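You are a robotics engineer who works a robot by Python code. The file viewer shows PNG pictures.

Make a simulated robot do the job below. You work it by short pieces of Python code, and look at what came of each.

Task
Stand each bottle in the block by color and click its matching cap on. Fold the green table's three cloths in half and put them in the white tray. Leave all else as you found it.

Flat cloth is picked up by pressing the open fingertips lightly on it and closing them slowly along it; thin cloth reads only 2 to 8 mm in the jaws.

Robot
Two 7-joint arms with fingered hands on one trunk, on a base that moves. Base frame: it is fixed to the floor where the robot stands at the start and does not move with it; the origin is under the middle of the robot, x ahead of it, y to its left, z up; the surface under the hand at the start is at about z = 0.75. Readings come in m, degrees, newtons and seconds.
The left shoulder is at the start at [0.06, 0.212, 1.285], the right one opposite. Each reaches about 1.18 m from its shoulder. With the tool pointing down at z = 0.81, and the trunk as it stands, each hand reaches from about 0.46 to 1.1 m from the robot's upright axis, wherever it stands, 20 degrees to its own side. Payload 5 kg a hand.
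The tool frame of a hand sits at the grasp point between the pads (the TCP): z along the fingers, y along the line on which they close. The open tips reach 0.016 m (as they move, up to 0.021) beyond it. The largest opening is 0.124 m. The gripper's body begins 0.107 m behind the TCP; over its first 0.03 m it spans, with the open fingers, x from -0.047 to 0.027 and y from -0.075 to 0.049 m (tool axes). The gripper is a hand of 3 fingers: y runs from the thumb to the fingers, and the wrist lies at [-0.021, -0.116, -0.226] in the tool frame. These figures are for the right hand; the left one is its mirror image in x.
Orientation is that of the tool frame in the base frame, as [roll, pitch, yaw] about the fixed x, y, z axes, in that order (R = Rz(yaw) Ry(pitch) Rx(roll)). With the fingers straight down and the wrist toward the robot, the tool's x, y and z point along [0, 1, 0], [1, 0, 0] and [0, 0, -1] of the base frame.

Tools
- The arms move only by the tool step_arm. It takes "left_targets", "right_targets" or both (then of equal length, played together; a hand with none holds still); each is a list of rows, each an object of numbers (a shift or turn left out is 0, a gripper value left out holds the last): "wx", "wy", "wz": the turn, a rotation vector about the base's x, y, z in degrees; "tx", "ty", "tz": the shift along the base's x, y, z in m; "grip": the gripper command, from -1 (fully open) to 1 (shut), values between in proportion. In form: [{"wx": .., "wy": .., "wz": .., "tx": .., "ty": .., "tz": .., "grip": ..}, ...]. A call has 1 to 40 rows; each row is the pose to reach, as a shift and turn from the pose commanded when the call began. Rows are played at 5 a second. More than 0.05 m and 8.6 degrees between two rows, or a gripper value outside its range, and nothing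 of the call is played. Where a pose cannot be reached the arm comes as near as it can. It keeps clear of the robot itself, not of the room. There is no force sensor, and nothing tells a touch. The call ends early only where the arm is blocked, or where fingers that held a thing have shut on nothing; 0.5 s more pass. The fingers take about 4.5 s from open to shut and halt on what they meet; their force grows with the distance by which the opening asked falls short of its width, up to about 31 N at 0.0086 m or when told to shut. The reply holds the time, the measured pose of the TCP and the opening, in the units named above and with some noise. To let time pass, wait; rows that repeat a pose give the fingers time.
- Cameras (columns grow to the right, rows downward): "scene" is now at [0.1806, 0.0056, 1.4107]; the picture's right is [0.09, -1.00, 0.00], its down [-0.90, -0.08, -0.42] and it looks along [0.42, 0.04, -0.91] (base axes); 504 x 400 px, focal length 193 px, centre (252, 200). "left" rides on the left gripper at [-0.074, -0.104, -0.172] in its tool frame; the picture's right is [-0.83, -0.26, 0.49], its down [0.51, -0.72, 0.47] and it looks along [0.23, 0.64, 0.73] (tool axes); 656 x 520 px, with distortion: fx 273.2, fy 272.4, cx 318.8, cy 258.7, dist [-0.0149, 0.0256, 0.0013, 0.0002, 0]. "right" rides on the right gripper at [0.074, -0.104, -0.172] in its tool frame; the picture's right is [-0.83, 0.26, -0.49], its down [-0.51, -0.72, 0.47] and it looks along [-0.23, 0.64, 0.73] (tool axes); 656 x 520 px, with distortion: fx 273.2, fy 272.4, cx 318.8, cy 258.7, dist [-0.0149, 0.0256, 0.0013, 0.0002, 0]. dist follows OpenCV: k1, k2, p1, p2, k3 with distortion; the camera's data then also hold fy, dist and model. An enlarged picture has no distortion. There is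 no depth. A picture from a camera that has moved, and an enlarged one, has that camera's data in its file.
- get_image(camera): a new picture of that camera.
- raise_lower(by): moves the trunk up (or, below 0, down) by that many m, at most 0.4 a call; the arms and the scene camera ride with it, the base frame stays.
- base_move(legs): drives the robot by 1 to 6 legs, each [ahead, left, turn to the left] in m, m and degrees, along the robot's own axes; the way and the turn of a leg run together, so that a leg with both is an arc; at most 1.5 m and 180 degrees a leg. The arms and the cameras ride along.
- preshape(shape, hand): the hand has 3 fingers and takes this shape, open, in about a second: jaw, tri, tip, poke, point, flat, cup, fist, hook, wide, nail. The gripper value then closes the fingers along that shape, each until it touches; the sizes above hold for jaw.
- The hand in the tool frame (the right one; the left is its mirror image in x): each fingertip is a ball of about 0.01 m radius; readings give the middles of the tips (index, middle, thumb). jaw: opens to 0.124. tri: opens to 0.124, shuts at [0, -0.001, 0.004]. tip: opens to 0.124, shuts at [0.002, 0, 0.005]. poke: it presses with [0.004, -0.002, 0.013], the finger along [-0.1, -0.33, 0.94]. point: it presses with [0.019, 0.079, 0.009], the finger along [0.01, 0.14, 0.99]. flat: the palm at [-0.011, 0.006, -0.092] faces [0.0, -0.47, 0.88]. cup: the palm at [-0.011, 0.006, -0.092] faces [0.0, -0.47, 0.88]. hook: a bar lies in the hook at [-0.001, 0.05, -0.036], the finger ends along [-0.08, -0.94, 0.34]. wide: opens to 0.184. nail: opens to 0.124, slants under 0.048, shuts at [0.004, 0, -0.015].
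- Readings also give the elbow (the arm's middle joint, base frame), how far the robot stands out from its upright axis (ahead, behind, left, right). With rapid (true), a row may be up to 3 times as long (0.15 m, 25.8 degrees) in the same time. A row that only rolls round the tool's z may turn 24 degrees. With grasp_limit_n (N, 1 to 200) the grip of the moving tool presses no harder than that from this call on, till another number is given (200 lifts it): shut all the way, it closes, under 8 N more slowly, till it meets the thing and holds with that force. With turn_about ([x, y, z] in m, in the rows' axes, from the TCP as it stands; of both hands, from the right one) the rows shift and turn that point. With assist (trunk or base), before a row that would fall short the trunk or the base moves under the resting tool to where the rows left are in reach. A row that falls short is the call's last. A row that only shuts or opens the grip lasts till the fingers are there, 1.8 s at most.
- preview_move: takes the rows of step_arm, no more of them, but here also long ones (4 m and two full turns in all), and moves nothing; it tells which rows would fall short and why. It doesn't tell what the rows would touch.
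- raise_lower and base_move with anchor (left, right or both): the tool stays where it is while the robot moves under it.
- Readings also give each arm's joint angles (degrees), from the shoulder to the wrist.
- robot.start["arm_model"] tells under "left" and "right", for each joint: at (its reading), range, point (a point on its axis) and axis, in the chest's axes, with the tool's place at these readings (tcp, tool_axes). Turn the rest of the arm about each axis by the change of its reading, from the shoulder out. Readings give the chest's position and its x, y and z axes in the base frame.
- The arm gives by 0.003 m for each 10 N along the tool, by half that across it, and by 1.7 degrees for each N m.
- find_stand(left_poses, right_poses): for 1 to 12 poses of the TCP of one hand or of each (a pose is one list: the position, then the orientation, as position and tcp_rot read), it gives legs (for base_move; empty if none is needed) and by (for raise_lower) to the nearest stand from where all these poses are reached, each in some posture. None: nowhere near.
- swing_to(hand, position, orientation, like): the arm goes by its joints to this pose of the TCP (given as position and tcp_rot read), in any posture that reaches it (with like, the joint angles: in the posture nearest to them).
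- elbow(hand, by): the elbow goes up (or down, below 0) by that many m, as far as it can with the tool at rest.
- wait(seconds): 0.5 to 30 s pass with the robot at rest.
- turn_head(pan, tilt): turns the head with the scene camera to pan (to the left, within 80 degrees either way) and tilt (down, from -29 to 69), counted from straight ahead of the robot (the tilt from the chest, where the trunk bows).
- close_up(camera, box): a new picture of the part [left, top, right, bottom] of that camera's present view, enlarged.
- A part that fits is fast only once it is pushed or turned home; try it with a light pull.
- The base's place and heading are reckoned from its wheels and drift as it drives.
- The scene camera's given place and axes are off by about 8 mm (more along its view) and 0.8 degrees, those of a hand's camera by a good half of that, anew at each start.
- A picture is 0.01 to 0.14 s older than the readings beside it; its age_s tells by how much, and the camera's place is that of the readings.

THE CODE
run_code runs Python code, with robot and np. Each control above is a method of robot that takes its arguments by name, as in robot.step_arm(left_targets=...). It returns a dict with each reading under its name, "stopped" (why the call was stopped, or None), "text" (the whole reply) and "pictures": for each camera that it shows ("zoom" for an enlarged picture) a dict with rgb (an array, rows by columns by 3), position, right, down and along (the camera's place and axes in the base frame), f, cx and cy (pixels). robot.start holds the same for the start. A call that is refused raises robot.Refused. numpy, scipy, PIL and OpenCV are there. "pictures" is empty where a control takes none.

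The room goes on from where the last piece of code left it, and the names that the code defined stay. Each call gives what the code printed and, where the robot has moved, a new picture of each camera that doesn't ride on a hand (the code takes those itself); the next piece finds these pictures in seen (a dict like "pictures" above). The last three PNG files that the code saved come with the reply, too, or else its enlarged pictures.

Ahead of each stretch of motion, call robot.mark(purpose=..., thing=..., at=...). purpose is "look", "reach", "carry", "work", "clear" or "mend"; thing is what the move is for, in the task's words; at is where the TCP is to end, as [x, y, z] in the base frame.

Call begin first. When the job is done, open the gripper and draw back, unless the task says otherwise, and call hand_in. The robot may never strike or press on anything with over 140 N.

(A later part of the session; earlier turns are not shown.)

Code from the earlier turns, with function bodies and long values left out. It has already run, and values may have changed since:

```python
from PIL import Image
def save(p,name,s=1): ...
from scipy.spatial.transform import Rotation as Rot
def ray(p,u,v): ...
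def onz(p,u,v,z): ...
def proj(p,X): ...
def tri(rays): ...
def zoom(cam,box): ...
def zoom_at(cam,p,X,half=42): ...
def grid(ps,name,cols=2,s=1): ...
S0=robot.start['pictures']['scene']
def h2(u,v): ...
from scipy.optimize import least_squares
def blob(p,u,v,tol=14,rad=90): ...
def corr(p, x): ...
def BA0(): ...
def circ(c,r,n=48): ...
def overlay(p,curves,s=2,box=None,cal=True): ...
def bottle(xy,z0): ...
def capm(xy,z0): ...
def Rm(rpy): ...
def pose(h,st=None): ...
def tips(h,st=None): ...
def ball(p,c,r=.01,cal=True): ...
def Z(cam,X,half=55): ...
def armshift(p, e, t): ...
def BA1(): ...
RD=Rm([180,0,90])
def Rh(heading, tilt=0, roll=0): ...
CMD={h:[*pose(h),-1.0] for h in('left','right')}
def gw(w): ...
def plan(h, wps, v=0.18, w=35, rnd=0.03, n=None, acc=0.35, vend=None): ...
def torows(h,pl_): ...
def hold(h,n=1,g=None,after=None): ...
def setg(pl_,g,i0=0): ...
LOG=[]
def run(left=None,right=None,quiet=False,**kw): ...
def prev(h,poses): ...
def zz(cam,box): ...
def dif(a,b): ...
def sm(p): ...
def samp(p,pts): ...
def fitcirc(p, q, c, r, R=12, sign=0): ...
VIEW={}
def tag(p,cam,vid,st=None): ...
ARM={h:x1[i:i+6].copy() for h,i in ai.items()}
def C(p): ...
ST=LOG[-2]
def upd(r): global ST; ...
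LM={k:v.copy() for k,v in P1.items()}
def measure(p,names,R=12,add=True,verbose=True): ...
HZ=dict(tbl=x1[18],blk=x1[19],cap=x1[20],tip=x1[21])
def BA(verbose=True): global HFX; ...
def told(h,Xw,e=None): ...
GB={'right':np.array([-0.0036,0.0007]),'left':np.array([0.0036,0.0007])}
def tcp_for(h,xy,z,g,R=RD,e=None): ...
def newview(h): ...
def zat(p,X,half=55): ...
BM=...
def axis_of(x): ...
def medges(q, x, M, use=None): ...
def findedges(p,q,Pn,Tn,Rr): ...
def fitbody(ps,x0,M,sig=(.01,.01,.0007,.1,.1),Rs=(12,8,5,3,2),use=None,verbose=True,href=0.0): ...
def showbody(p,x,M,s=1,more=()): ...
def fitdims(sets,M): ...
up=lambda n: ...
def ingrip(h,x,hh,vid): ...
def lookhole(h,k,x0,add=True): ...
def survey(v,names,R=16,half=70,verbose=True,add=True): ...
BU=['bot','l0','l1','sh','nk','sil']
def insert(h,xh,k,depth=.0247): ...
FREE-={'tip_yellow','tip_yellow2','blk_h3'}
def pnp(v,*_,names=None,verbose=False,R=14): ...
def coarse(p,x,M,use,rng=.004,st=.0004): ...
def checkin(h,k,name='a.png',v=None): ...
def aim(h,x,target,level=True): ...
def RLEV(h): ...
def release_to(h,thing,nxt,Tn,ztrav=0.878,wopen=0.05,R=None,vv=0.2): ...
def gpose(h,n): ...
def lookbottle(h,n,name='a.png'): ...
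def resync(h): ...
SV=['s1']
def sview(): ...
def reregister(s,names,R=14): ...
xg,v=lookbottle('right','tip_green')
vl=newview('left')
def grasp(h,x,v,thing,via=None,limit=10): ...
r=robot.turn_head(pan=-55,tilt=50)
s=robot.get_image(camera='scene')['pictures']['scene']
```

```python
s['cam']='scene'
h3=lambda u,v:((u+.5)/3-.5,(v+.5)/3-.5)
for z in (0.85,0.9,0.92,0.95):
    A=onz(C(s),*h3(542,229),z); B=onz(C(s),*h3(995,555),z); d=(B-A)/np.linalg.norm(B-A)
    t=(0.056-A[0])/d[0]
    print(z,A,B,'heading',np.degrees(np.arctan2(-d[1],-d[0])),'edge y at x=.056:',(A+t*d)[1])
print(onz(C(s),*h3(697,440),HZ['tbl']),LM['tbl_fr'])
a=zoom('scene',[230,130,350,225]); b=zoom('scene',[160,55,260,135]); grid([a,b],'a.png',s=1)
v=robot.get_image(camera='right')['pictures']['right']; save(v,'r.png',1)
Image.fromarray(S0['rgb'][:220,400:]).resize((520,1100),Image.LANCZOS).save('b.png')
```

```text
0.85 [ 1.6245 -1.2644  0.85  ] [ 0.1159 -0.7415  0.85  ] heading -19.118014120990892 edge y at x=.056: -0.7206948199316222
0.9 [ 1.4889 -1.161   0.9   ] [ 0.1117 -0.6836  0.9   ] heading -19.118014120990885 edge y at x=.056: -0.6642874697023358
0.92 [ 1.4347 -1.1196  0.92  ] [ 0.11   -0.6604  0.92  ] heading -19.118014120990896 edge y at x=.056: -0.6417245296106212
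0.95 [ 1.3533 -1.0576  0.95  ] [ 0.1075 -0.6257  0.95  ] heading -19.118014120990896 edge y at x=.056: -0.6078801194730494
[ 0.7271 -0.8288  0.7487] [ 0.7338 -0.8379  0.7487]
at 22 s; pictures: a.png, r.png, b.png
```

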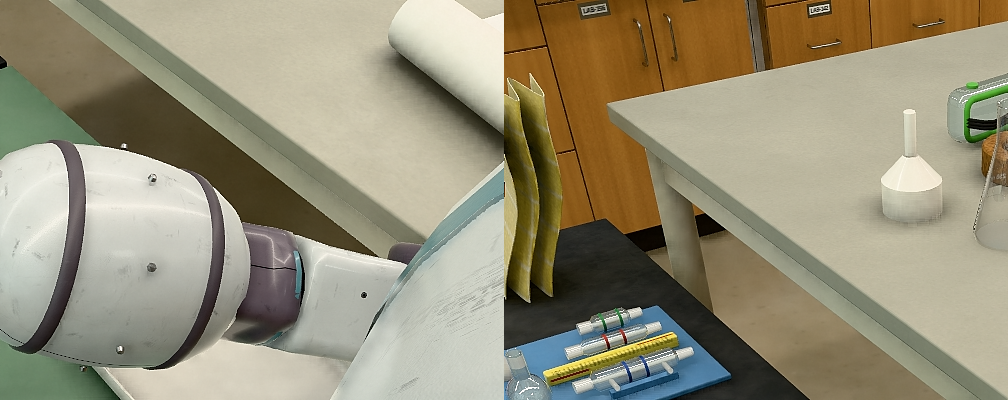

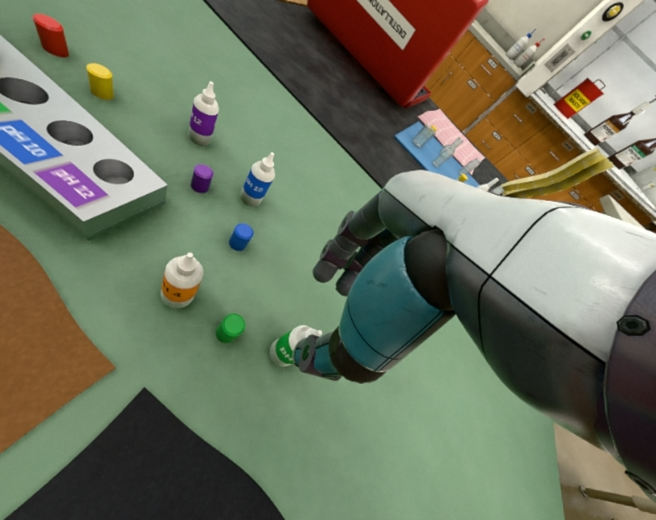

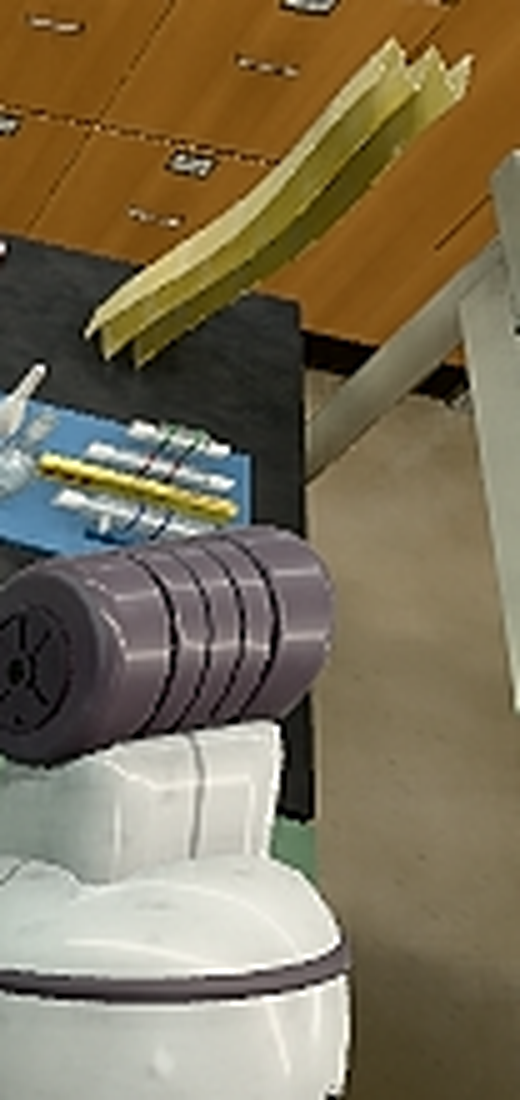

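```python
def benchgap(el): return 0.327*(el[0]-.110)+0.945*(el[1]+.660)
robot.mark(purpose='mend',thing='green bottle',at=[float(a) for a in pose('right')[0]])
r=robot.elbow(hand='right',by=-0.09); upd(r); print(r['stopped'],r['right_elbow'],r['right_joint angles'],r['right_position'],r['stands out'],benchgap(r['right_elbow']))
r=robot.turn_head(pan=0,tilt=62); upd(r)
resync('right')
r=prev('right',[(gpose('right','tip_green'),RD)]); print(r.keys()); print(r['text'])
```

```text
stopped (right hand): the arm was blocked; the commanded pose is now the measured one [0.055, -0.5371, 0.943] [32.7, 44.1, -18.9, 128.5, 26.2, -83.8, 38.2] [0.499, -0.2546, 0.871] [0.92, 0.26, 0.51, 0.63] 0.0981555
dict_keys(['stopped', 'text', 'every row is in reach', 'right fingertips at the last pose, as now bent (base frame)', 'pictures'])
every row is in reach
right fingertips at the last pose, as now bent (base frame): [[0.531, -0.261, 0.796], [0.531, -0.286, 0.796], [0.46, -0.27, 0.797]]
at 24 s; pictures: scene
```

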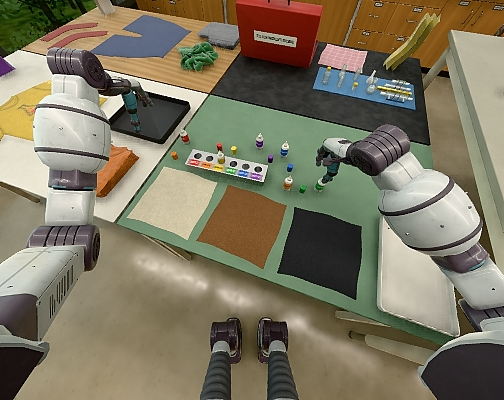

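```python
print(LOG[-2]['text'])
SV[0]='s2'; s=sview(); save(s,'s.png',3)
print(proj(C(s),ST['right_elbow']))
a=zoom('scene',[380,190,504,300]); save(a,'a.png',2)
b=zoom('scene',[380,280,504,390]); save(b,'b.png',2)
```

```text
t: 22.5
left_position: [0.723, 0.4023, 0.9078]
left_tcp_rot: [-179.9, 0.0, 90.0]
left_grip_width: 0.1238
left_shape: jaw
left_fingertips: [[-0.0095, 0.0711, 0.0037], [0.016, 0.0715, 0.0049], [0.0008, -0.0718, 0.0022]]
left_joint angles: [53.9, 28.1, -3.7, 91.0, 27.6, -83.2, 3.7]
left_elbow: [0.209, 0.4349, 0.94]
right_position: [0.499, -0.2546, 0.871]
right_tcp_rot: [179.6, -0.4, 90.3]
right_grip_width: 0.0469
right_shape: jaw
right_fingertips: [[0.0091, 0.0351, 0.0053], [-0.0163, 0.0351, 0.0048], [0.0002, -0.0357, 0.0044]]
right_joint angles: [32.7, 44.1, -18.9, 128.5, 26.2, -83.8, 38.2]
right_elbow: [0.055, -0.5371, 0.943]
right hand out of reach, approached as far as the arm can: row 1
trunk travel left (down, up): [-0.475, 0.088]
robot x, y, heading: [-0.0979, -0.0042, -0.0]
stands out: [0.92, 0.26, 0.51, 0.63]
chest position: [-0.0568, 0.0002, 1.2922]
chest axes: [[0.9208, 0.0007, -0.39], [-0.0011, 1.0, -0.0007], [0.39, 0.001, 0.9208]]
head pan, tilt: [-55.1, 50.1]
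stopped (right hand): the arm was blocked; the commanded pose is now the measured one
[511.2297 324.6716]
at 24 s; pictures: s.png, a.png, b.png
```

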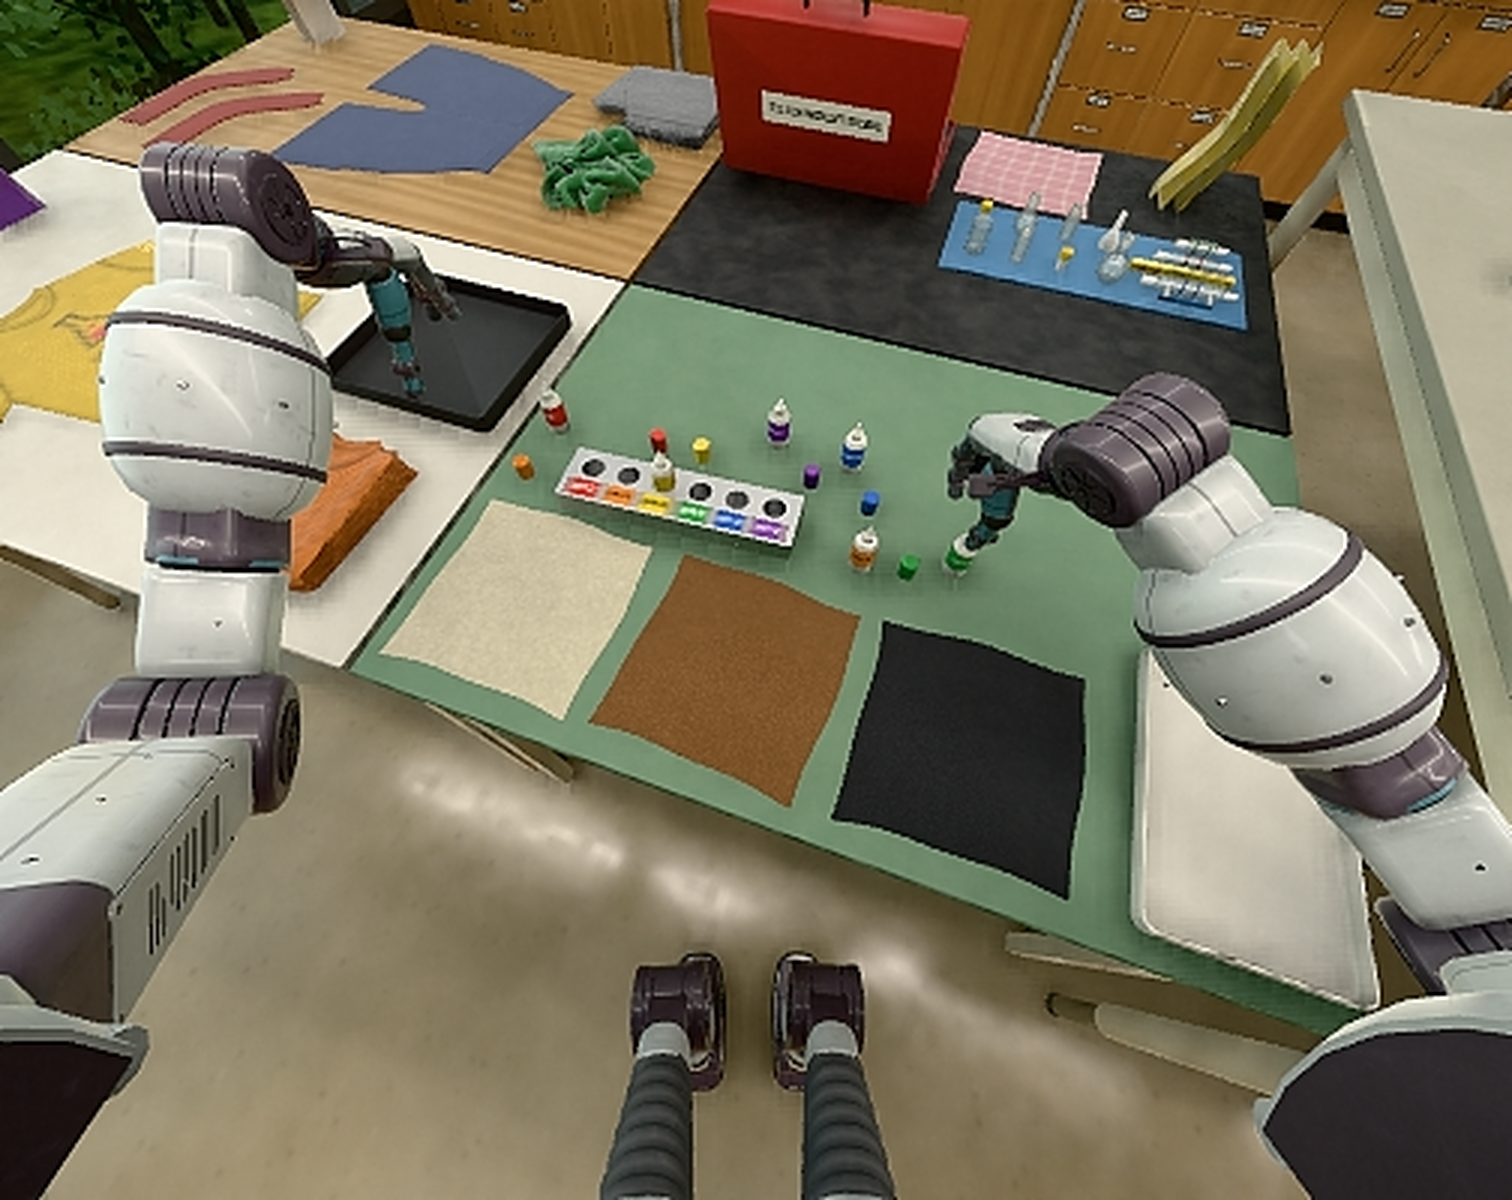

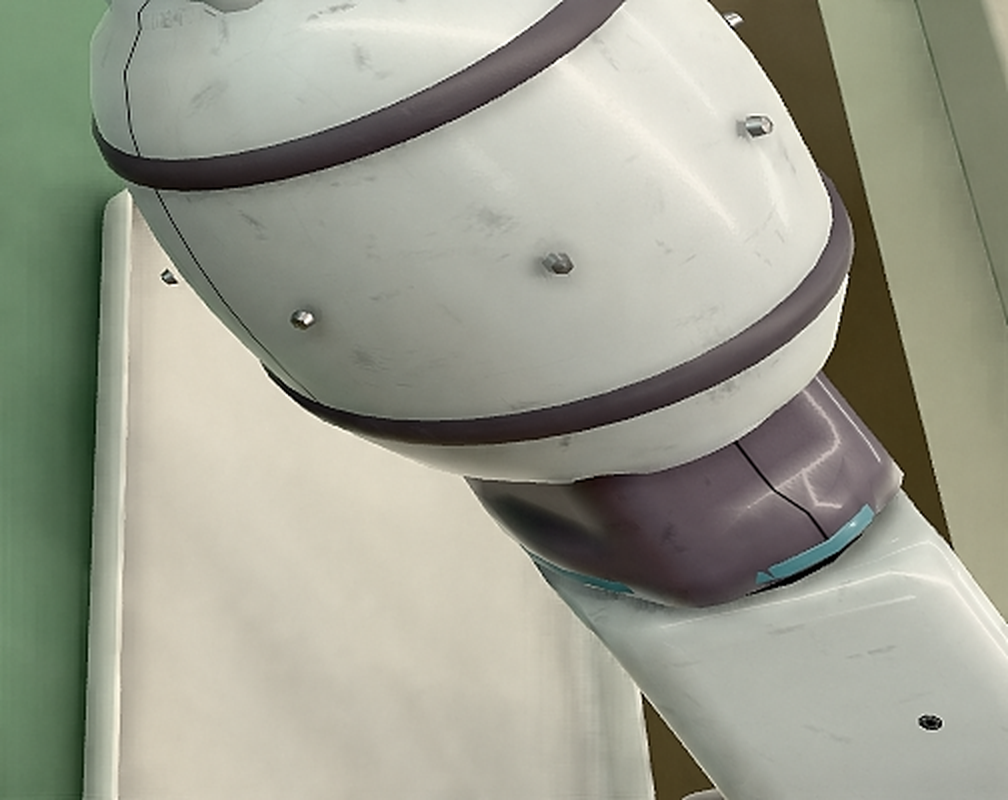

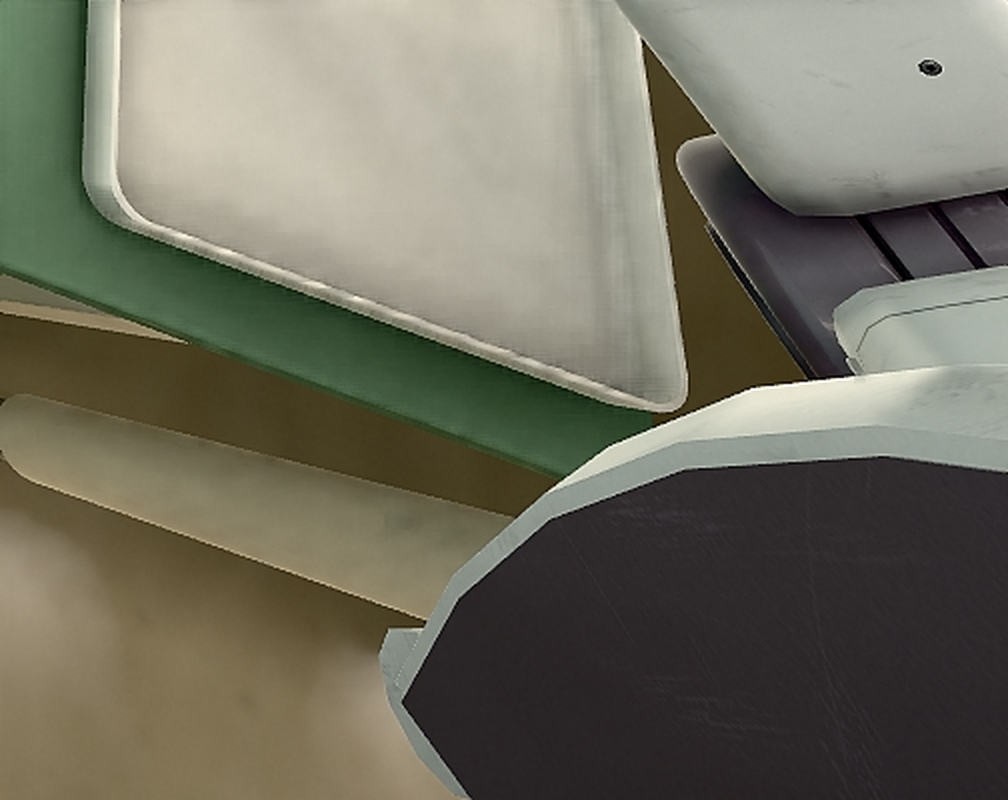

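```python
print('leg foot',onz(C(s),*h3(1105,1015),0.0),benchgap(onz(C(s),*h3(1105,1015),0.0)))
robot.mark(purpose='mend',thing='orange bottle',at=[0.499,-0.145,0.871])
r=robot.base_move(legs=[[0,0.11,0]]); upd(r); print(r['text'])
if not r['stopped']:
    r=robot.elbow(hand='right',by=-0.07); upd(r); print(r['stopped'],r['right_elbow'],r['right_joint angles'],r['right_position'],r['stands out'],benchgap(r['right_elbow']))
resync('right'); resync('left')
```

```text
leg foot [-0.0883 -0.7137  0.    ] -0.11562818927637036
t: 26.2
left_position: [0.7227, 0.5093, 0.9081]
left_tcp_rot: [-179.9, 0.0, 90.0]
left_grip_width: 0.1238
left_shape: jaw
left_fingertips: [[-0.0095, 0.0711, 0.0037], [0.016, 0.0715, 0.0049], [0.0008, -0.0718, 0.0022]]
left_joint angles: [53.9, 28.1, -3.7, 91.0, 27.6, -83.2, 3.7]
left_elbow: [0.209, 0.542, 0.9401]
right_position: [0.499, -0.1485, 0.8713]
right_tcp_rot: [179.6, -0.3, 90.3]
right_grip_width: 0.0469
right_shape: jaw
right_fingertips: [[0.0091, 0.0351, 0.0053], [-0.0163, 0.0351, 0.0048], [0.0002, -0.0357, 0.0044]]
right_joint angles: [32.7, 44.1, -18.9, 128.5, 26.2, -83.8, 38.2]
right_elbow: [0.055, -0.4299, 0.9439]
trunk travel left (down, up): [-0.475, 0.089]
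robot x, y, heading: [-0.0996, 0.1082, 0.0]
stands out: [0.92, 0.26, 0.51, 0.63]
chest position: [-0.0571, 0.1073, 1.2923]
chest axes: [[0.9208, 0.0008, -0.3901], [-0.0011, 1.0, -0.0006], [0.3901, 0.001, 0.9208]]
head pan, tilt: [-0.1, 62.0]
None [0.0361, -0.3371, 0.8708] [28.3, 29.5, -7.5, 128.4, 20.8, -90.0, 23.5] [0.4987, -0.1489, 0.8709] [0.92, 0.26, 0.51, 0.53] 0.2809752
at 27 s; pictures: scene
```

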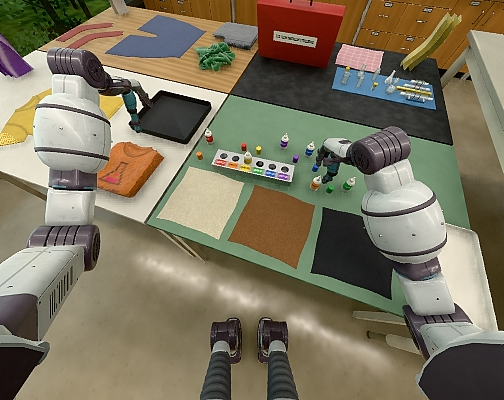

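```python
FREE.add('tip_green')
def reregister(s,names,R=14,half=42):
    ms,_=survey(s,names,R=R,half=half,add=False,verbose=False)
    c=np.mean([LM[m[0]][:2] for m in ms],0)
    def tf(X,y):
        cs,sn=np.cos(y[2]),np.sin(y[2]); d=X[:2]-c; return np.r_[c+[cs*d[0]-sn*d[1],sn*d[0]+cs*d[1]]+y[:2],X[2]]
    r=least_squares(lambda y:np.concatenate([proj(C(p),tf(LM[n],y))-[u,w] for n,p,u,w,_ in ms]),np.zeros(3),loss='cauchy',f_scale=1,x_scale=.001)
    print('shift mm',r.x[:2]*1000,'deg',np.degrees(r.x[2]),{m[0]:round(float(a),1) for m,a in zip(ms,np.linalg.norm(r.fun.reshape(-1,2),axis=1))})
    for n in LM: LM[n]=tf(LM[n],r.x)
SV[0]='s3'; s=sview(); reregister(s,[n for n in sorted(FREE) if n[:3]!='cap'],R=16)
xo,v=lookbottle('right','tip_orange')
vl=newview('left'); pnp(vl,verbose=True)
print({n:LM[n] for n in('tip_orange','tip_green','blk_h2')})
```

```text
shift mm [-0.3341 -1.2958] deg -0.0018198315702357146 {'blk_h1': 0.1, 'blk_h2': 0.2, 'blk_h4': 0.1, 'blk_h5': 0.1, 'blk_h6': 0.0, 'tip_blue': 0.2, 'tip_purple': 0.1, 'tip_green': 0.2, 'tip_orange': 0.1, 'tip_red': 0.2}
pnp r10 [ 0.  -0.  -0.3] [0.03 0.05 0.01] {'blk_h5': 0.3, 'blk_h4': 0.1, 'blk_h6': 0.2, 'blk_h1': 0.2, 'blk_h2': 0.1, 'cap_yellow': 0.9, 'cap_red': 0.5, 'tip_green': 0.1, 'tip_purple': 0.3, 'cap_purple': 0.4, 'tip_blue': 0.3}
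base [ 0.5015 -0.1494  0.7487] tilt deg [ 0.01 -0.03] inliers 175 of 181 rms 0.37
vs map mm [-0.1342  0.1255]
l11 tip_red [340.6 266.1] d [1.6 5. ] sc -0.004 inl 0.96
l11 cap_orange [466.9 260.9] d [2.2 4.2] sc -0.003 inl 1.0
pnp l11 [0.6 0.  0.7] [-0.02 -0.04 -0.01] {'tip_red': 0.3, 'cap_orange': 0.3}
{'tip_orange': array([ 0.5017, -0.1495,  0.834 ]), 'tip_green': array([ 0.4966, -0.2748,  0.834 ]), 'blk_h2': array([0.6259, 0.1647, 0.7816])}
at 27 s; pictures: a.png
```

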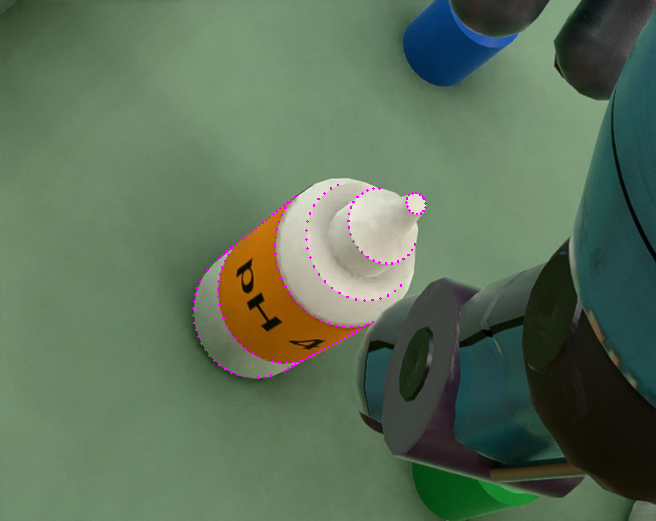

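```python
AM=robot.start['arm_model']
def fk(h,q,st=None):
    st=st or ST; m=AM[h]; R=np.eye(3); t=np.zeros(3); pts=[];axs=[]
    for i in range(7):
        p=np.array(m['point'][i]); a=np.array(m['axis'][i]); a=a/np.linalg.norm(a)
        pts.append(R@p+t); axs.append(R@a)
        Ri=Rot.from_rotvec(a*np.radians(q[i]-m['at'][i])).as_matrix(); t=t+R@(p-Ri@p); R=R@Ri
    Cx=np.array(st['chest axes']).T; c=np.array(st['chest position'])
    return Cx@(R@np.array(m['tcp'])+t)+c, Cx@R@np.array(m['tool_axes']).T, np.array(pts)@Cx.T+c, np.array(axs)@Cx.T
def follow(h,pl_,st=None,q=None):
    st=st or ST; q=np.array(st[h+'_joint angles'] if q is None else q,float); out=[]
    for p,R,*_ in pl_:
        for it in range(8):
            t,Rt,pts,axs=fk(h,q,st); J=np.vstack([np.cross(axs,t-pts).T,axs.T*.3])
            e=np.r_[p-t,.3*Rot.from_matrix(R@Rt.T).as_rotvec()]
            q=q+np.degrees(J.T@np.linalg.solve(J@J.T+1e-5*np.eye(6),e*min(1,.03/(np.linalg.norm(e)+1e-9))))
        t,Rt,pts,axs=fk(h,q,st); out.append((q.copy(),pts[3],axs[3]))
    return out
def elbowlow(el,ax): return el[2]-.048*np.sqrt(1-ax[2]**2)-.065*abs(ax[2])
for a,b in((0,1),(2,3),(5,6)):
    A,B=LOG[a],LOG[b]; pa,pb=np.array(A['right_position']),np.array(B['right_position'])
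    o=follow('right',[(pa+(pb-pa)*t,RD) for t in np.linspace(0,1,15)],A)[-1]; print(o[1],B['right_elbow'],np.round(o[0]),B['right_joint angles'])
p0=CMD['right'][0]
for n,z in(('tip_orange',.80),('tip_green',.80),('cap_green',.77),('cap_blue',.77),('blk_h2',.81)):
    pb=np.r_[LM[n][:2],z]; o=follow('right',[(p0+(pb-p0)*t,RD) for t in np.linspace(0,1,15)])[-1]; print(n,o[1],round(elbowlow(o[1],o[2]),3),round(benchgap(o[1]),3),np.round(o[0]))
a=zoom('scene',[410,215,504,340]); save(a,'a.png',2)
```

```text
[ 0.1549 -0.3451  0.8336] [0.1539, -0.346, 0.8339] [ 30.  17. -10. 117.   9. -85.  17.] [30.4, 17.1, -10.4, 117.5, 9.4, -84.8, 17.0]
[ 0.202  -0.1395  0.832 ] [0.29, -0.2488, 0.865] [ 37.  -6. -37. 112. -18. -96.  31.] [49.0, 7.8, -52.0, 112.7, -5.8, -98.2, 51.3]
[ 0.0981 -0.5734  0.9716] [0.088, -0.567, 0.964] [ 24.  50. -18. 141.  24. -86.  47.] [21.9, 49.2, -16.5, 141.3, 23.1, -84.9, 45.3]
tip_orange [ 0.0051 -0.328   0.8624] 0.789 0.279 [ 24.  29.  -9. 123.  17. -82.  23.]
tip_green [-0.0333 -0.3856  0.8959] 0.819 0.212 [ 18.  36.   3. 119.  29. -75.  15.]
cap_green [-0.034  -0.3553  0.8757] 0.801 0.241 [ 19.  32.  -4. 120.  22. -75.  19.]
cap_blue [ 0.0727 -0.314   0.8677] 0.795 0.315 [ 33.  27. -11. 108.  18. -76.  18.]
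blk_h2 [ 0.1888 -0.1079  0.8623] 0.798 0.548 [ 48.   3. -34.  99.  -5. -87.  34.]
at 27 s; pictures: a.png
```

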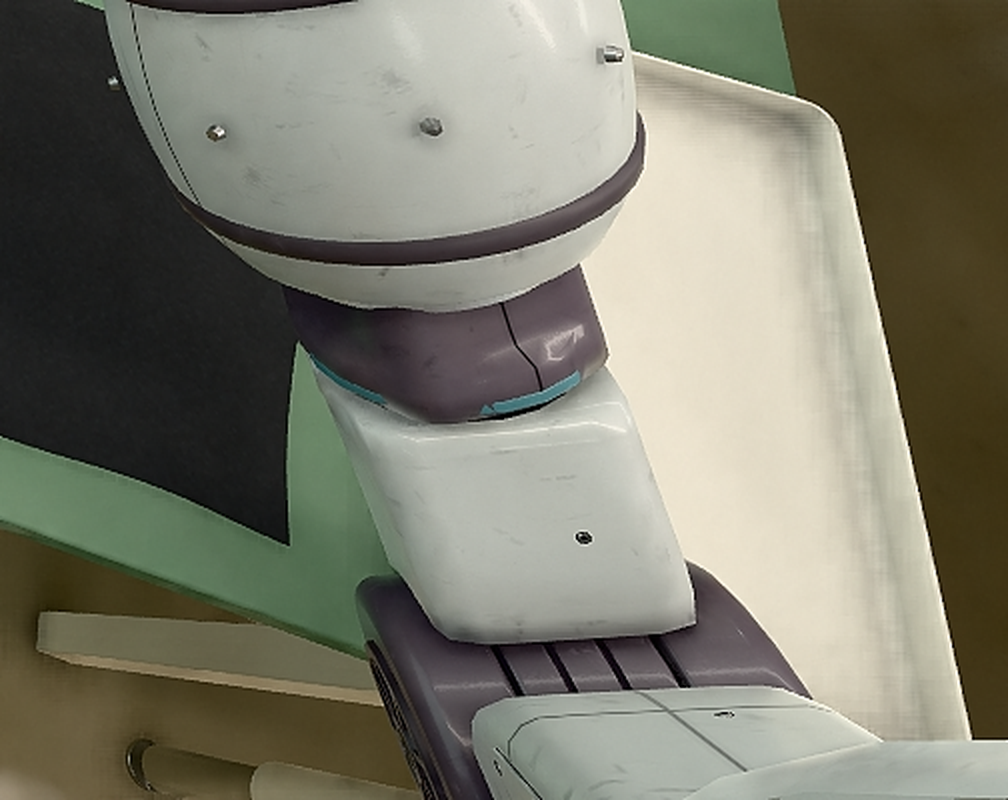

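```python
_run=run
def elbowcheck(h,q):
    o=follow(h,q); g=min(benchgap(a[1]) for a in o); lo=min(elbowlow(a[1],a[2]) for a in o)
    return g,lo,o[-1]
def run(left=None,right=None,**kw):
    for h,q in(('left',left),('right',right)):
        if q and len(q)>2:
            g,lo,o=elbowcheck(h,q); print('  elbow',h,'gap %.3f low %.3f'%(g,lo),o[1])
            assert g>0.145 and lo>0.77, 'elbow'
    r=_run(left=left,right=right,**kw)
    if r['stopped']:
        for h,q in(('left',left),('right',right)):
            if q: resync(h)
        raise RuntimeError('stopped')
    return r
FREE.discard('tip_orange')
xo2=grasp('right',xo,v,'orange bottle')
```

```text
elbow right gap 0.281 low 0.788 [ 0.0045 -0.3263  0.8614]
right t 28.9 rows 6 at [ 0.5007 -0.1452  0.8012] err mm [ 0.9 -0.1 -0.2] deg [-0.4 -0.3  0.3] w 0.0469
right t 30.8 rows 1 at [ 0.5007 -0.1453  0.8012] err mm [ 0.9 -0.2 -0.2] deg [-0.3 -0.3  0.2] w 0.0218
pnp r12 [-0.  -0.3 -0.3] [-0.05  0.06  0.03] {'blk_h5': 0.2, 'blk_h4': 0.1, 'cap_yellow': 1.0, 'blk_h6': 0.1, 'cap_red': 0.5, 'tip_green': 0.2, 'tip_purple': 0.2, 'cap_purple': 0.5, 'tip_blue': 0.3}
base [ 0.5002 -0.1502  0.7488] tilt deg [ 1.57 -0.17] inliers 110 of 122 rms 0.38
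in grip [-0.0047  0.003   0.0047] [[0.0077, 0.0187, 0.0048], [-0.0158, 0.019, 0.0058], [-0.0013, -0.0233, 0.0026]]
at 31 s; pictures: scene, a.png
```

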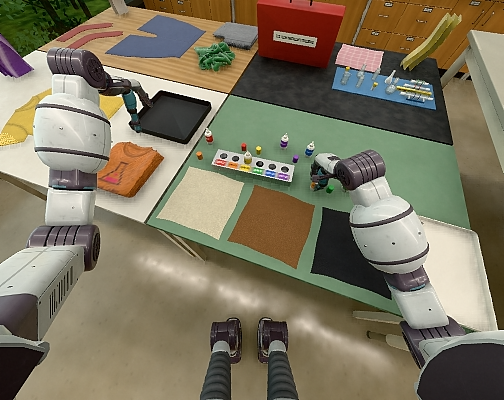

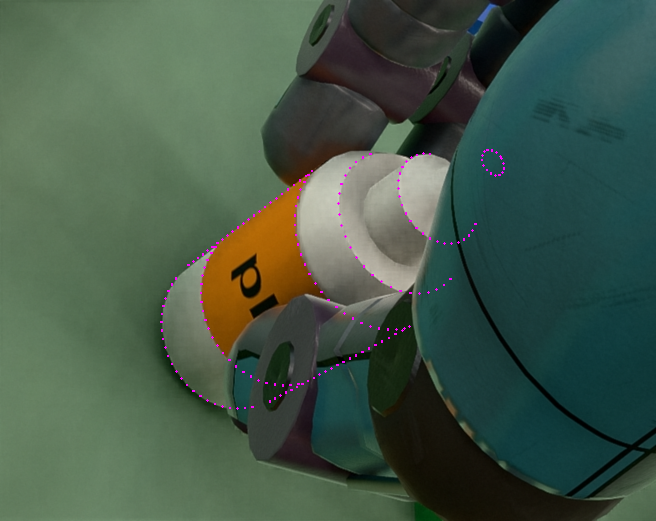

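```python
def carry(h,x,k,thing,lift=.115):
    Hk=LM['blk_h%d'%k]; Tp,Rp=aim(h,x,Hk+[0,0,.006]); p0,R0,_=CMD[h]
    robot.mark(purpose='carry',thing=thing,at=(Tp-[0,0,.031]).tolist())
    q=plan(h,[(p0+[0,0,lift],R0),([Tp[0],Tp[1],p0[2]+lift],Rp),(Tp,Rp)],v=0.18,rnd=0.03)
    run(**{h:q})
    return hover(h,k)
def hover(h,k):
    Hk=LM['blk_h%d'%k]
    v=newview(h); pnp(v,names=FREE-{'blk_h%d'%k}); a=zat(v,Hk+[0,0,.03],75)
    x=coarse(a,np.r_[Hk+[0,0,.006],0,0],BM,BU,rng=.004); x=fitbody([a],x,BM,sig=(.01,.01,.002,.1,.1),use=BU,Rs=(6,4,3,2))
    print('in grip',ingrip(h,x,.046,a['vid']),'offset to hole mm',(x[:3]-Hk)*1000)
    Image.fromarray(showbody(a,x,BM,2,[(circ(LM['blk_h%d'%j],.016),(0,255,255)) for j in range(1,7)])).save('a.png')
    return x
xh=carry('right',xo2,2,'orange bottle')
```

```text
elbow right gap 0.281 low 0.789 [ 0.2065 -0.1221  0.8726]
right t 34.8 rows 18 at [0.6256 0.1695 0.8397] err mm [ 0.6 -0.2 -0.3] deg [-0.2  0.2  0.2] w 0.0218
tip_purple none
cap_yellow none
tip_blue none
pnp r13 [ 0.2 -0.3 -0.9] [-0.05  0.01 -0.05] {'blk_h5': 0.1, 'blk_h6': 0.0, 'blk_h4': 0.1, 'blk_h1': 0.1, 'cap_blue': 0.1, 'cap_purple': 0.2, 'tip_red': 0.3, 'cap_orange': 0.1}
base [0.6274 0.1641 0.7872] tilt deg [-0.59  0.57] inliers 110 of 120 rms 0.4
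in grip [-0.0046  0.0028  0.0044] offset to hole mm [ 1.4762 -0.5574  5.58  ]
at 35 s; pictures: scene, a.png
```

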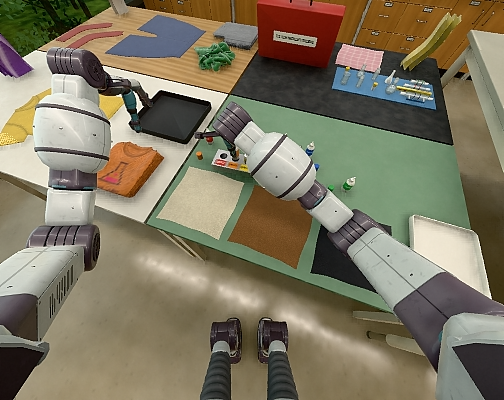

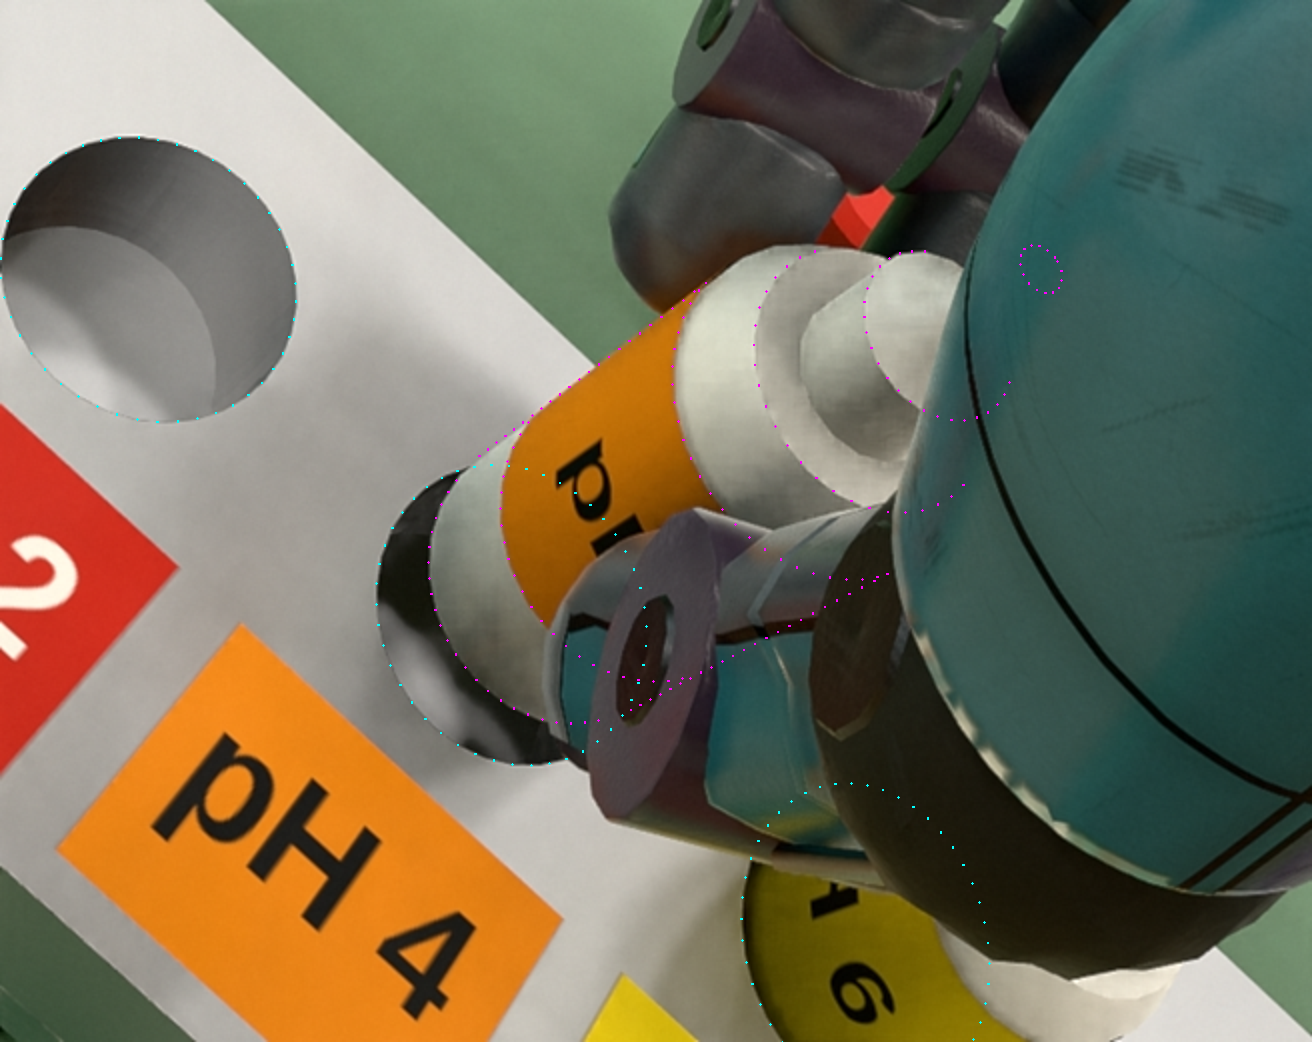

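```python
def insert(h,xh,k,depth=.025):
    Hk=LM['blk_h%d'%k]; T1,R1=aim(h,xh,Hk+[0,0,.0025]); T2=T1-[0,0,.0025+depth]
    q=[[T1,R1,None]]; c=CMD[h]; CMD[h]=[T1,R1,c[2]]; q+=plan(h,[(T2,R1)],v=0.035); CMD[h]=c
    FREE.discard('blk_h%d'%k)
    return run(**{h:q})
insert('right',xh,2); xi=checkin('right',2)
```

```text
elbow right gap 0.492 low 0.827 [ 0.2405 -0.1844  0.9021]
right t 36.3 rows 6 at [0.6253 0.1696 0.811 ] err mm [0.7 0.1 1.8] deg [-0.5 -0.2 -0. ] w 0.0218
cap_yellow none
tip_purple none
tip_blue none
pnp r14 [ 0.3 -0.3 -0.9] [-0.04  0.02 -0.05] {'blk_h5': 0.1, 'blk_h4': 0.2, 'blk_h6': 0.1, 'blk_h1': 0.2, 'tip_red': 0.4, 'cap_orange': 0.2, 'cap_blue': 0.1, 'cap_purple': 0.3}
base [0.628  0.1638 0.7574] tilt deg [-0.3   0.08] inliers 76 of 81 rms 0.36
offset to hole mm [  2.1255  -0.8808 -24.2692]
at 36 s; pictures: scene, a.png
```

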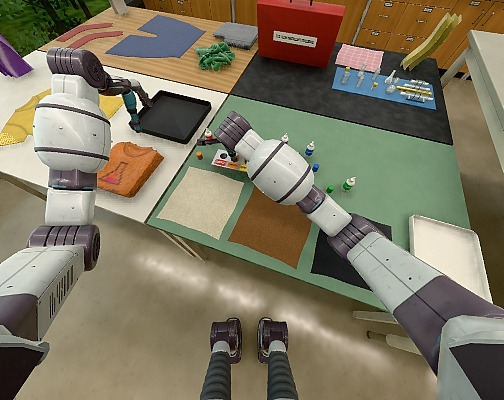

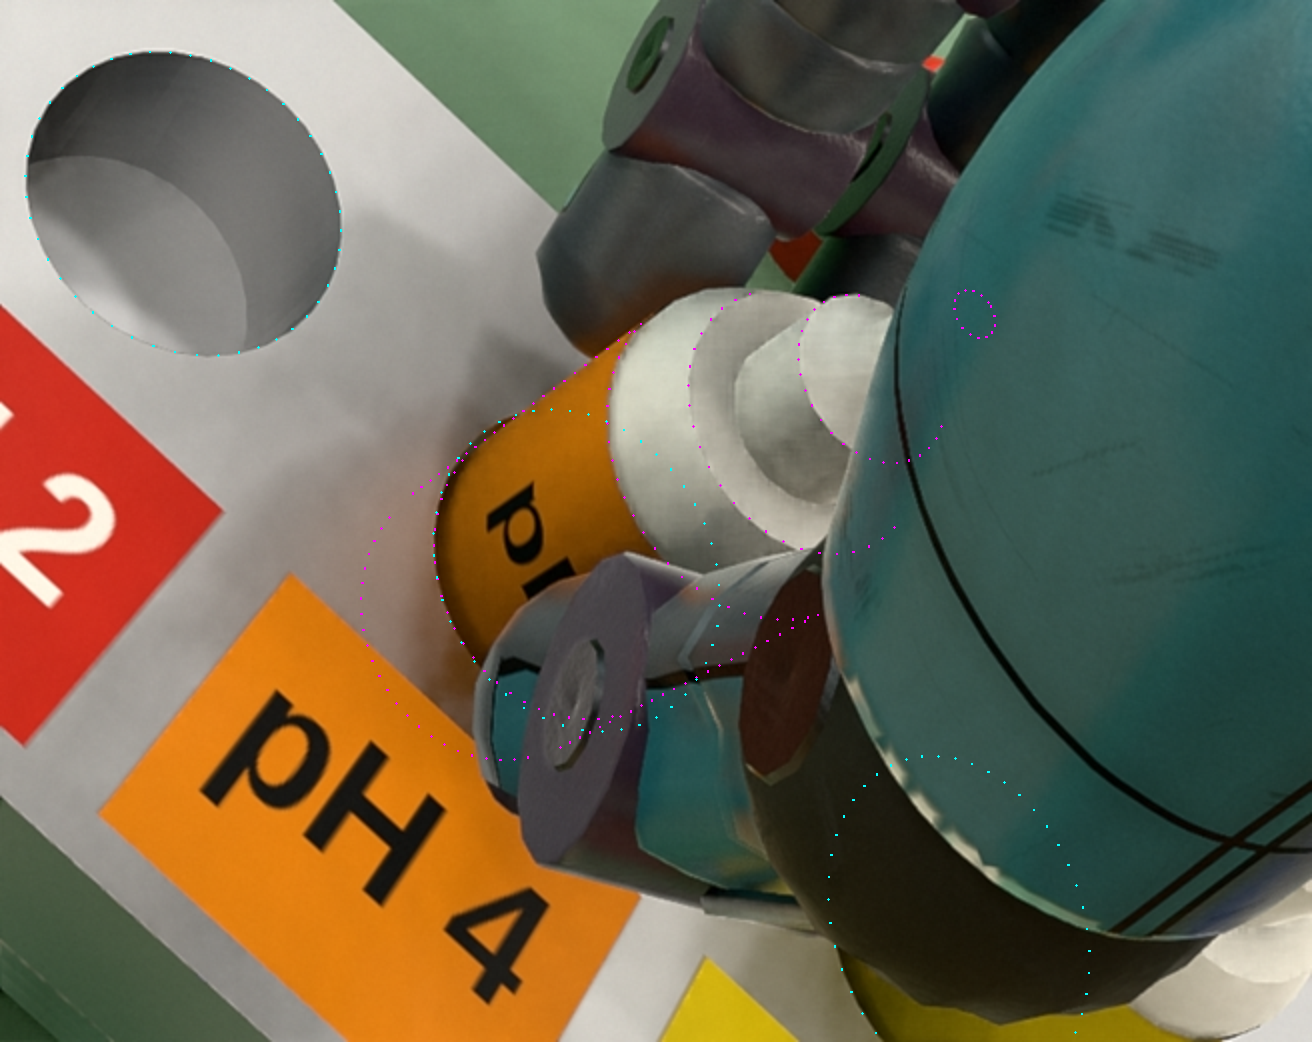

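```python
insert.__defaults__=(.0237,)
T=gpose('right','tip_purple')
release_to('right','orange bottle','purple bottle',[np.r_[T[:2],0.856],T])
xb_,v=lookbottle('right','tip_purple')
print(ST['right_elbow'],ST['right_joint angles'])
```

```text
elbow right gap 0.388 low 0.828 [ 0.2468 -0.2964  0.9494]
right t 40.8 rows 12 at [ 0.7167 -0.0411  0.8564] err mm [0.6 0.1 0.4] deg [-0.2 -0.2 -0. ] w 0.0486
pnp r15 [ 0.3 -0.9 -0.6] [-0.02 -0.03 -0.04] {'blk_h5': 0.2, 'blk_h4': 0.2, 'cap_purple': 0.3, 'cap_yellow': 2.4, 'tip_blue': 0.2, 'cap_red': 0.8}
base [ 0.7177 -0.0453  0.7487] tilt deg [-0.01 -0.14] inliers 162 of 171 rms 0.33
vs map mm [-0.0289  0.1837]
[0.2483, -0.297, 0.951] [59.8, 26.2, -35.5, 95.7, 21.1, -80.1, 34.9]
at 41 s; pictures: scene, a.png
```

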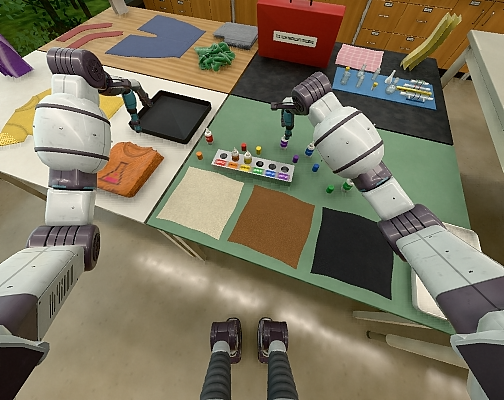

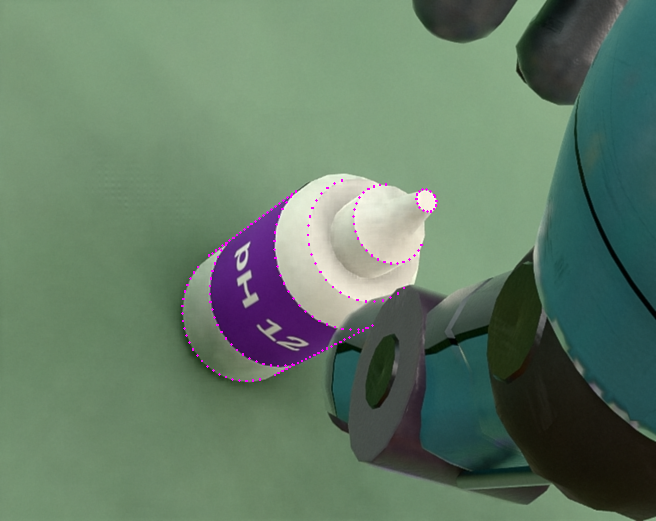

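```python
FREE.discard('tip_purple')
x2=grasp('right',xb_,v,'purple bottle')
assert 0.016<ST['right_grip_width']<0.026 and np.abs(x2[3:]).max()<.08
xh=carry('right',x2,6,'purple bottle',lift=.062)
```

```text
elbow right gap 0.387 low 0.858 [ 0.2322 -0.2925  0.9355]
right t 42.2 rows 5 at [ 0.7162 -0.0403  0.8016] err mm [ 0.4 -0.2 -0.1] deg [-0.2 -0.2 -0. ] w 0.0486
right t 44.0 rows 1 at [ 0.7159 -0.0401  0.8017] err mm [ 0.1  0.  -0. ] deg [-0.2 -0.2 -0. ] w 0.0214
pnp r16 [ 0.4 -0.6 -0.7] [-0.03 -0.01 -0.03] {'blk_h5': 0.4, 'blk_h4': 0.2, 'cap_yellow': 2.6, 'cap_red': 1.1, 'cap_purple': 0.6, 'tip_blue': 0.2}
base [ 0.7173 -0.0457  0.7487] tilt deg [-1.68 -0.67] inliers 106 of 123 rms 0.39
in grip [-0.0052  0.0012  0.0047] [[0.0081, 0.0171, 0.0056], [-0.0156, 0.0191, 0.004], [0.0005, -0.0228, 0.0031]]
  elbow right gap 0.320 low 0.839 [ 0.1626 -0.3391  0.917 ]
right t 46.2 rows 9 at [ 0.571  -0.0301  0.8412] err mm [-0.  -0.   0.6] deg [-0.4 -0.1 -0.1] w 0.0207
cap_purple none
tip_blue none
pnp r17 [ 0.4 -0.5 -0.6] [-0.05  0.05 -0.03] {'blk_h5': 0.1, 'blk_h4': 0.1, 'blk_h1': 0.1, 'cap_blue': 0.8, 'cap_yellow': 1.1, 'cap_red': 0.9, 'cap_green': 0.3}
base [ 0.5705 -0.0373  0.7883] tilt deg [0.92 1.47] inliers 104 of 119 rms 0.38
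in grip [-0.0052  0.0013  0.0042] offset to hole mm [-0.4994 -1.0647  6.6369]
at 46 s; pictures: scene, a.png
```

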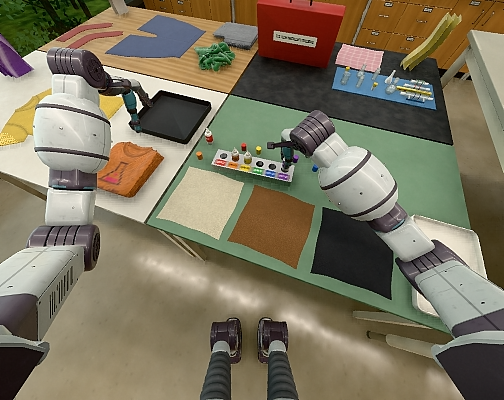

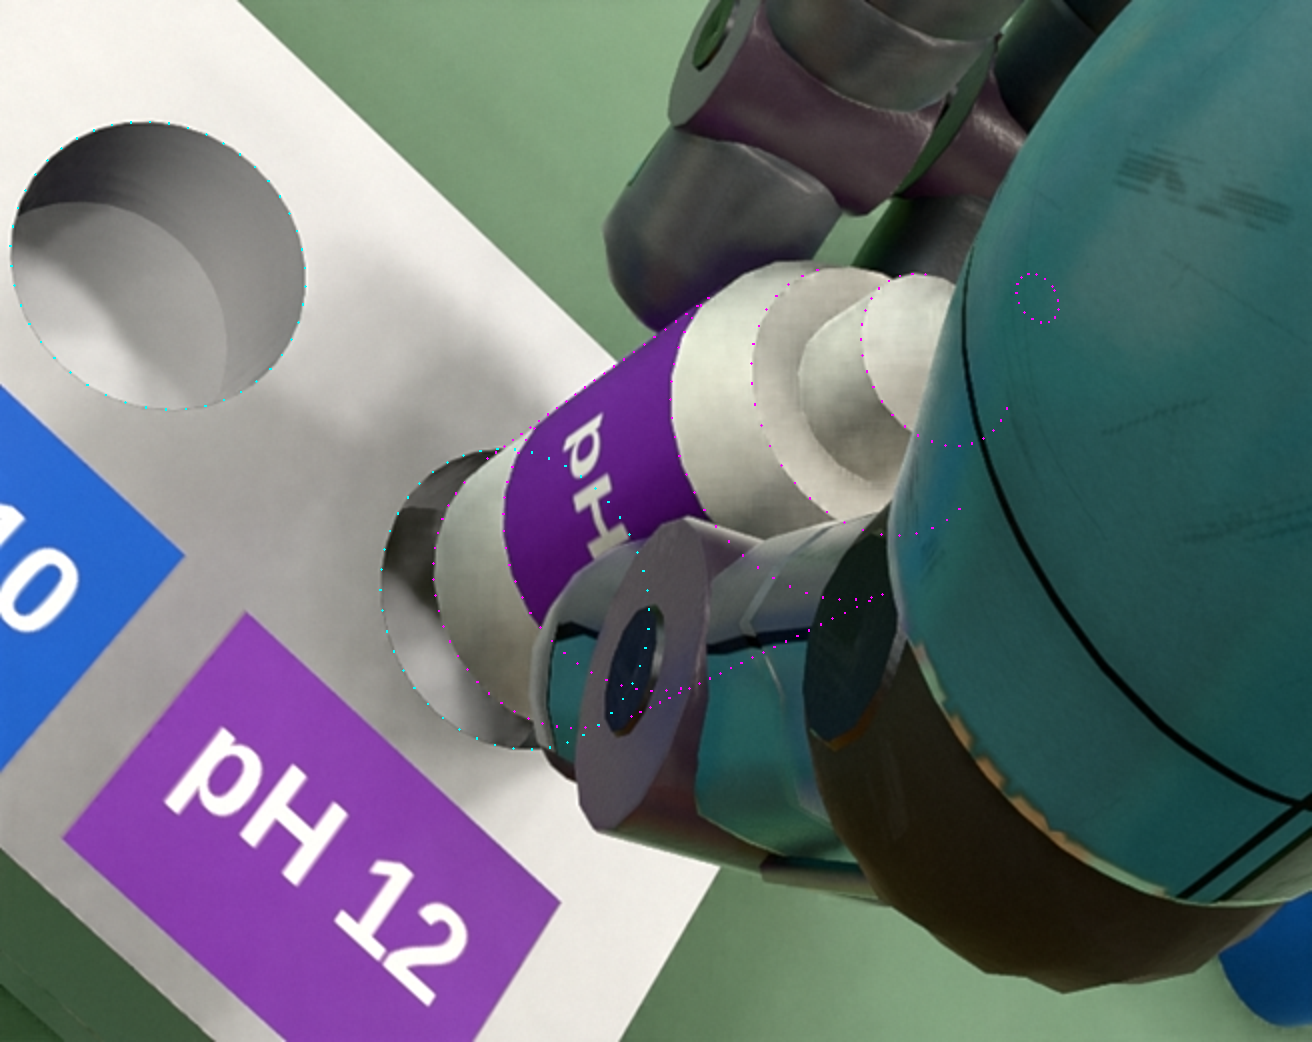

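```python
insert('right',xh,6); xi=checkin('right',6)
```

```text
elbow right gap 0.312 low 0.832 [ 0.1457 -0.3423  0.9104]
right t 47.7 rows 5 at [ 0.5713 -0.03    0.8113] err mm [0.6 0.4 0.3] deg [-0.5 -0.1  0. ] w 0.0207
cap_purple none
tip_blue none
pnp r18 [ 0.3 -0.4 -0.5] [-0.05  0.07 -0.02] {'blk_h5': 0.3, 'blk_h4': 0.0, 'blk_h1': 0.1, 'cap_yellow': 1.4, 'cap_red': 1.0, 'cap_blue': 0.8, 'cap_green': 0.2}
base [ 0.5721 -0.0364  0.7574] tilt deg [-0.17  0.06] inliers 67 of 76 rms 0.4
offset to hole mm [  1.1843  -0.18   -24.2295]
at 48 s; pictures: scene, a.png
```

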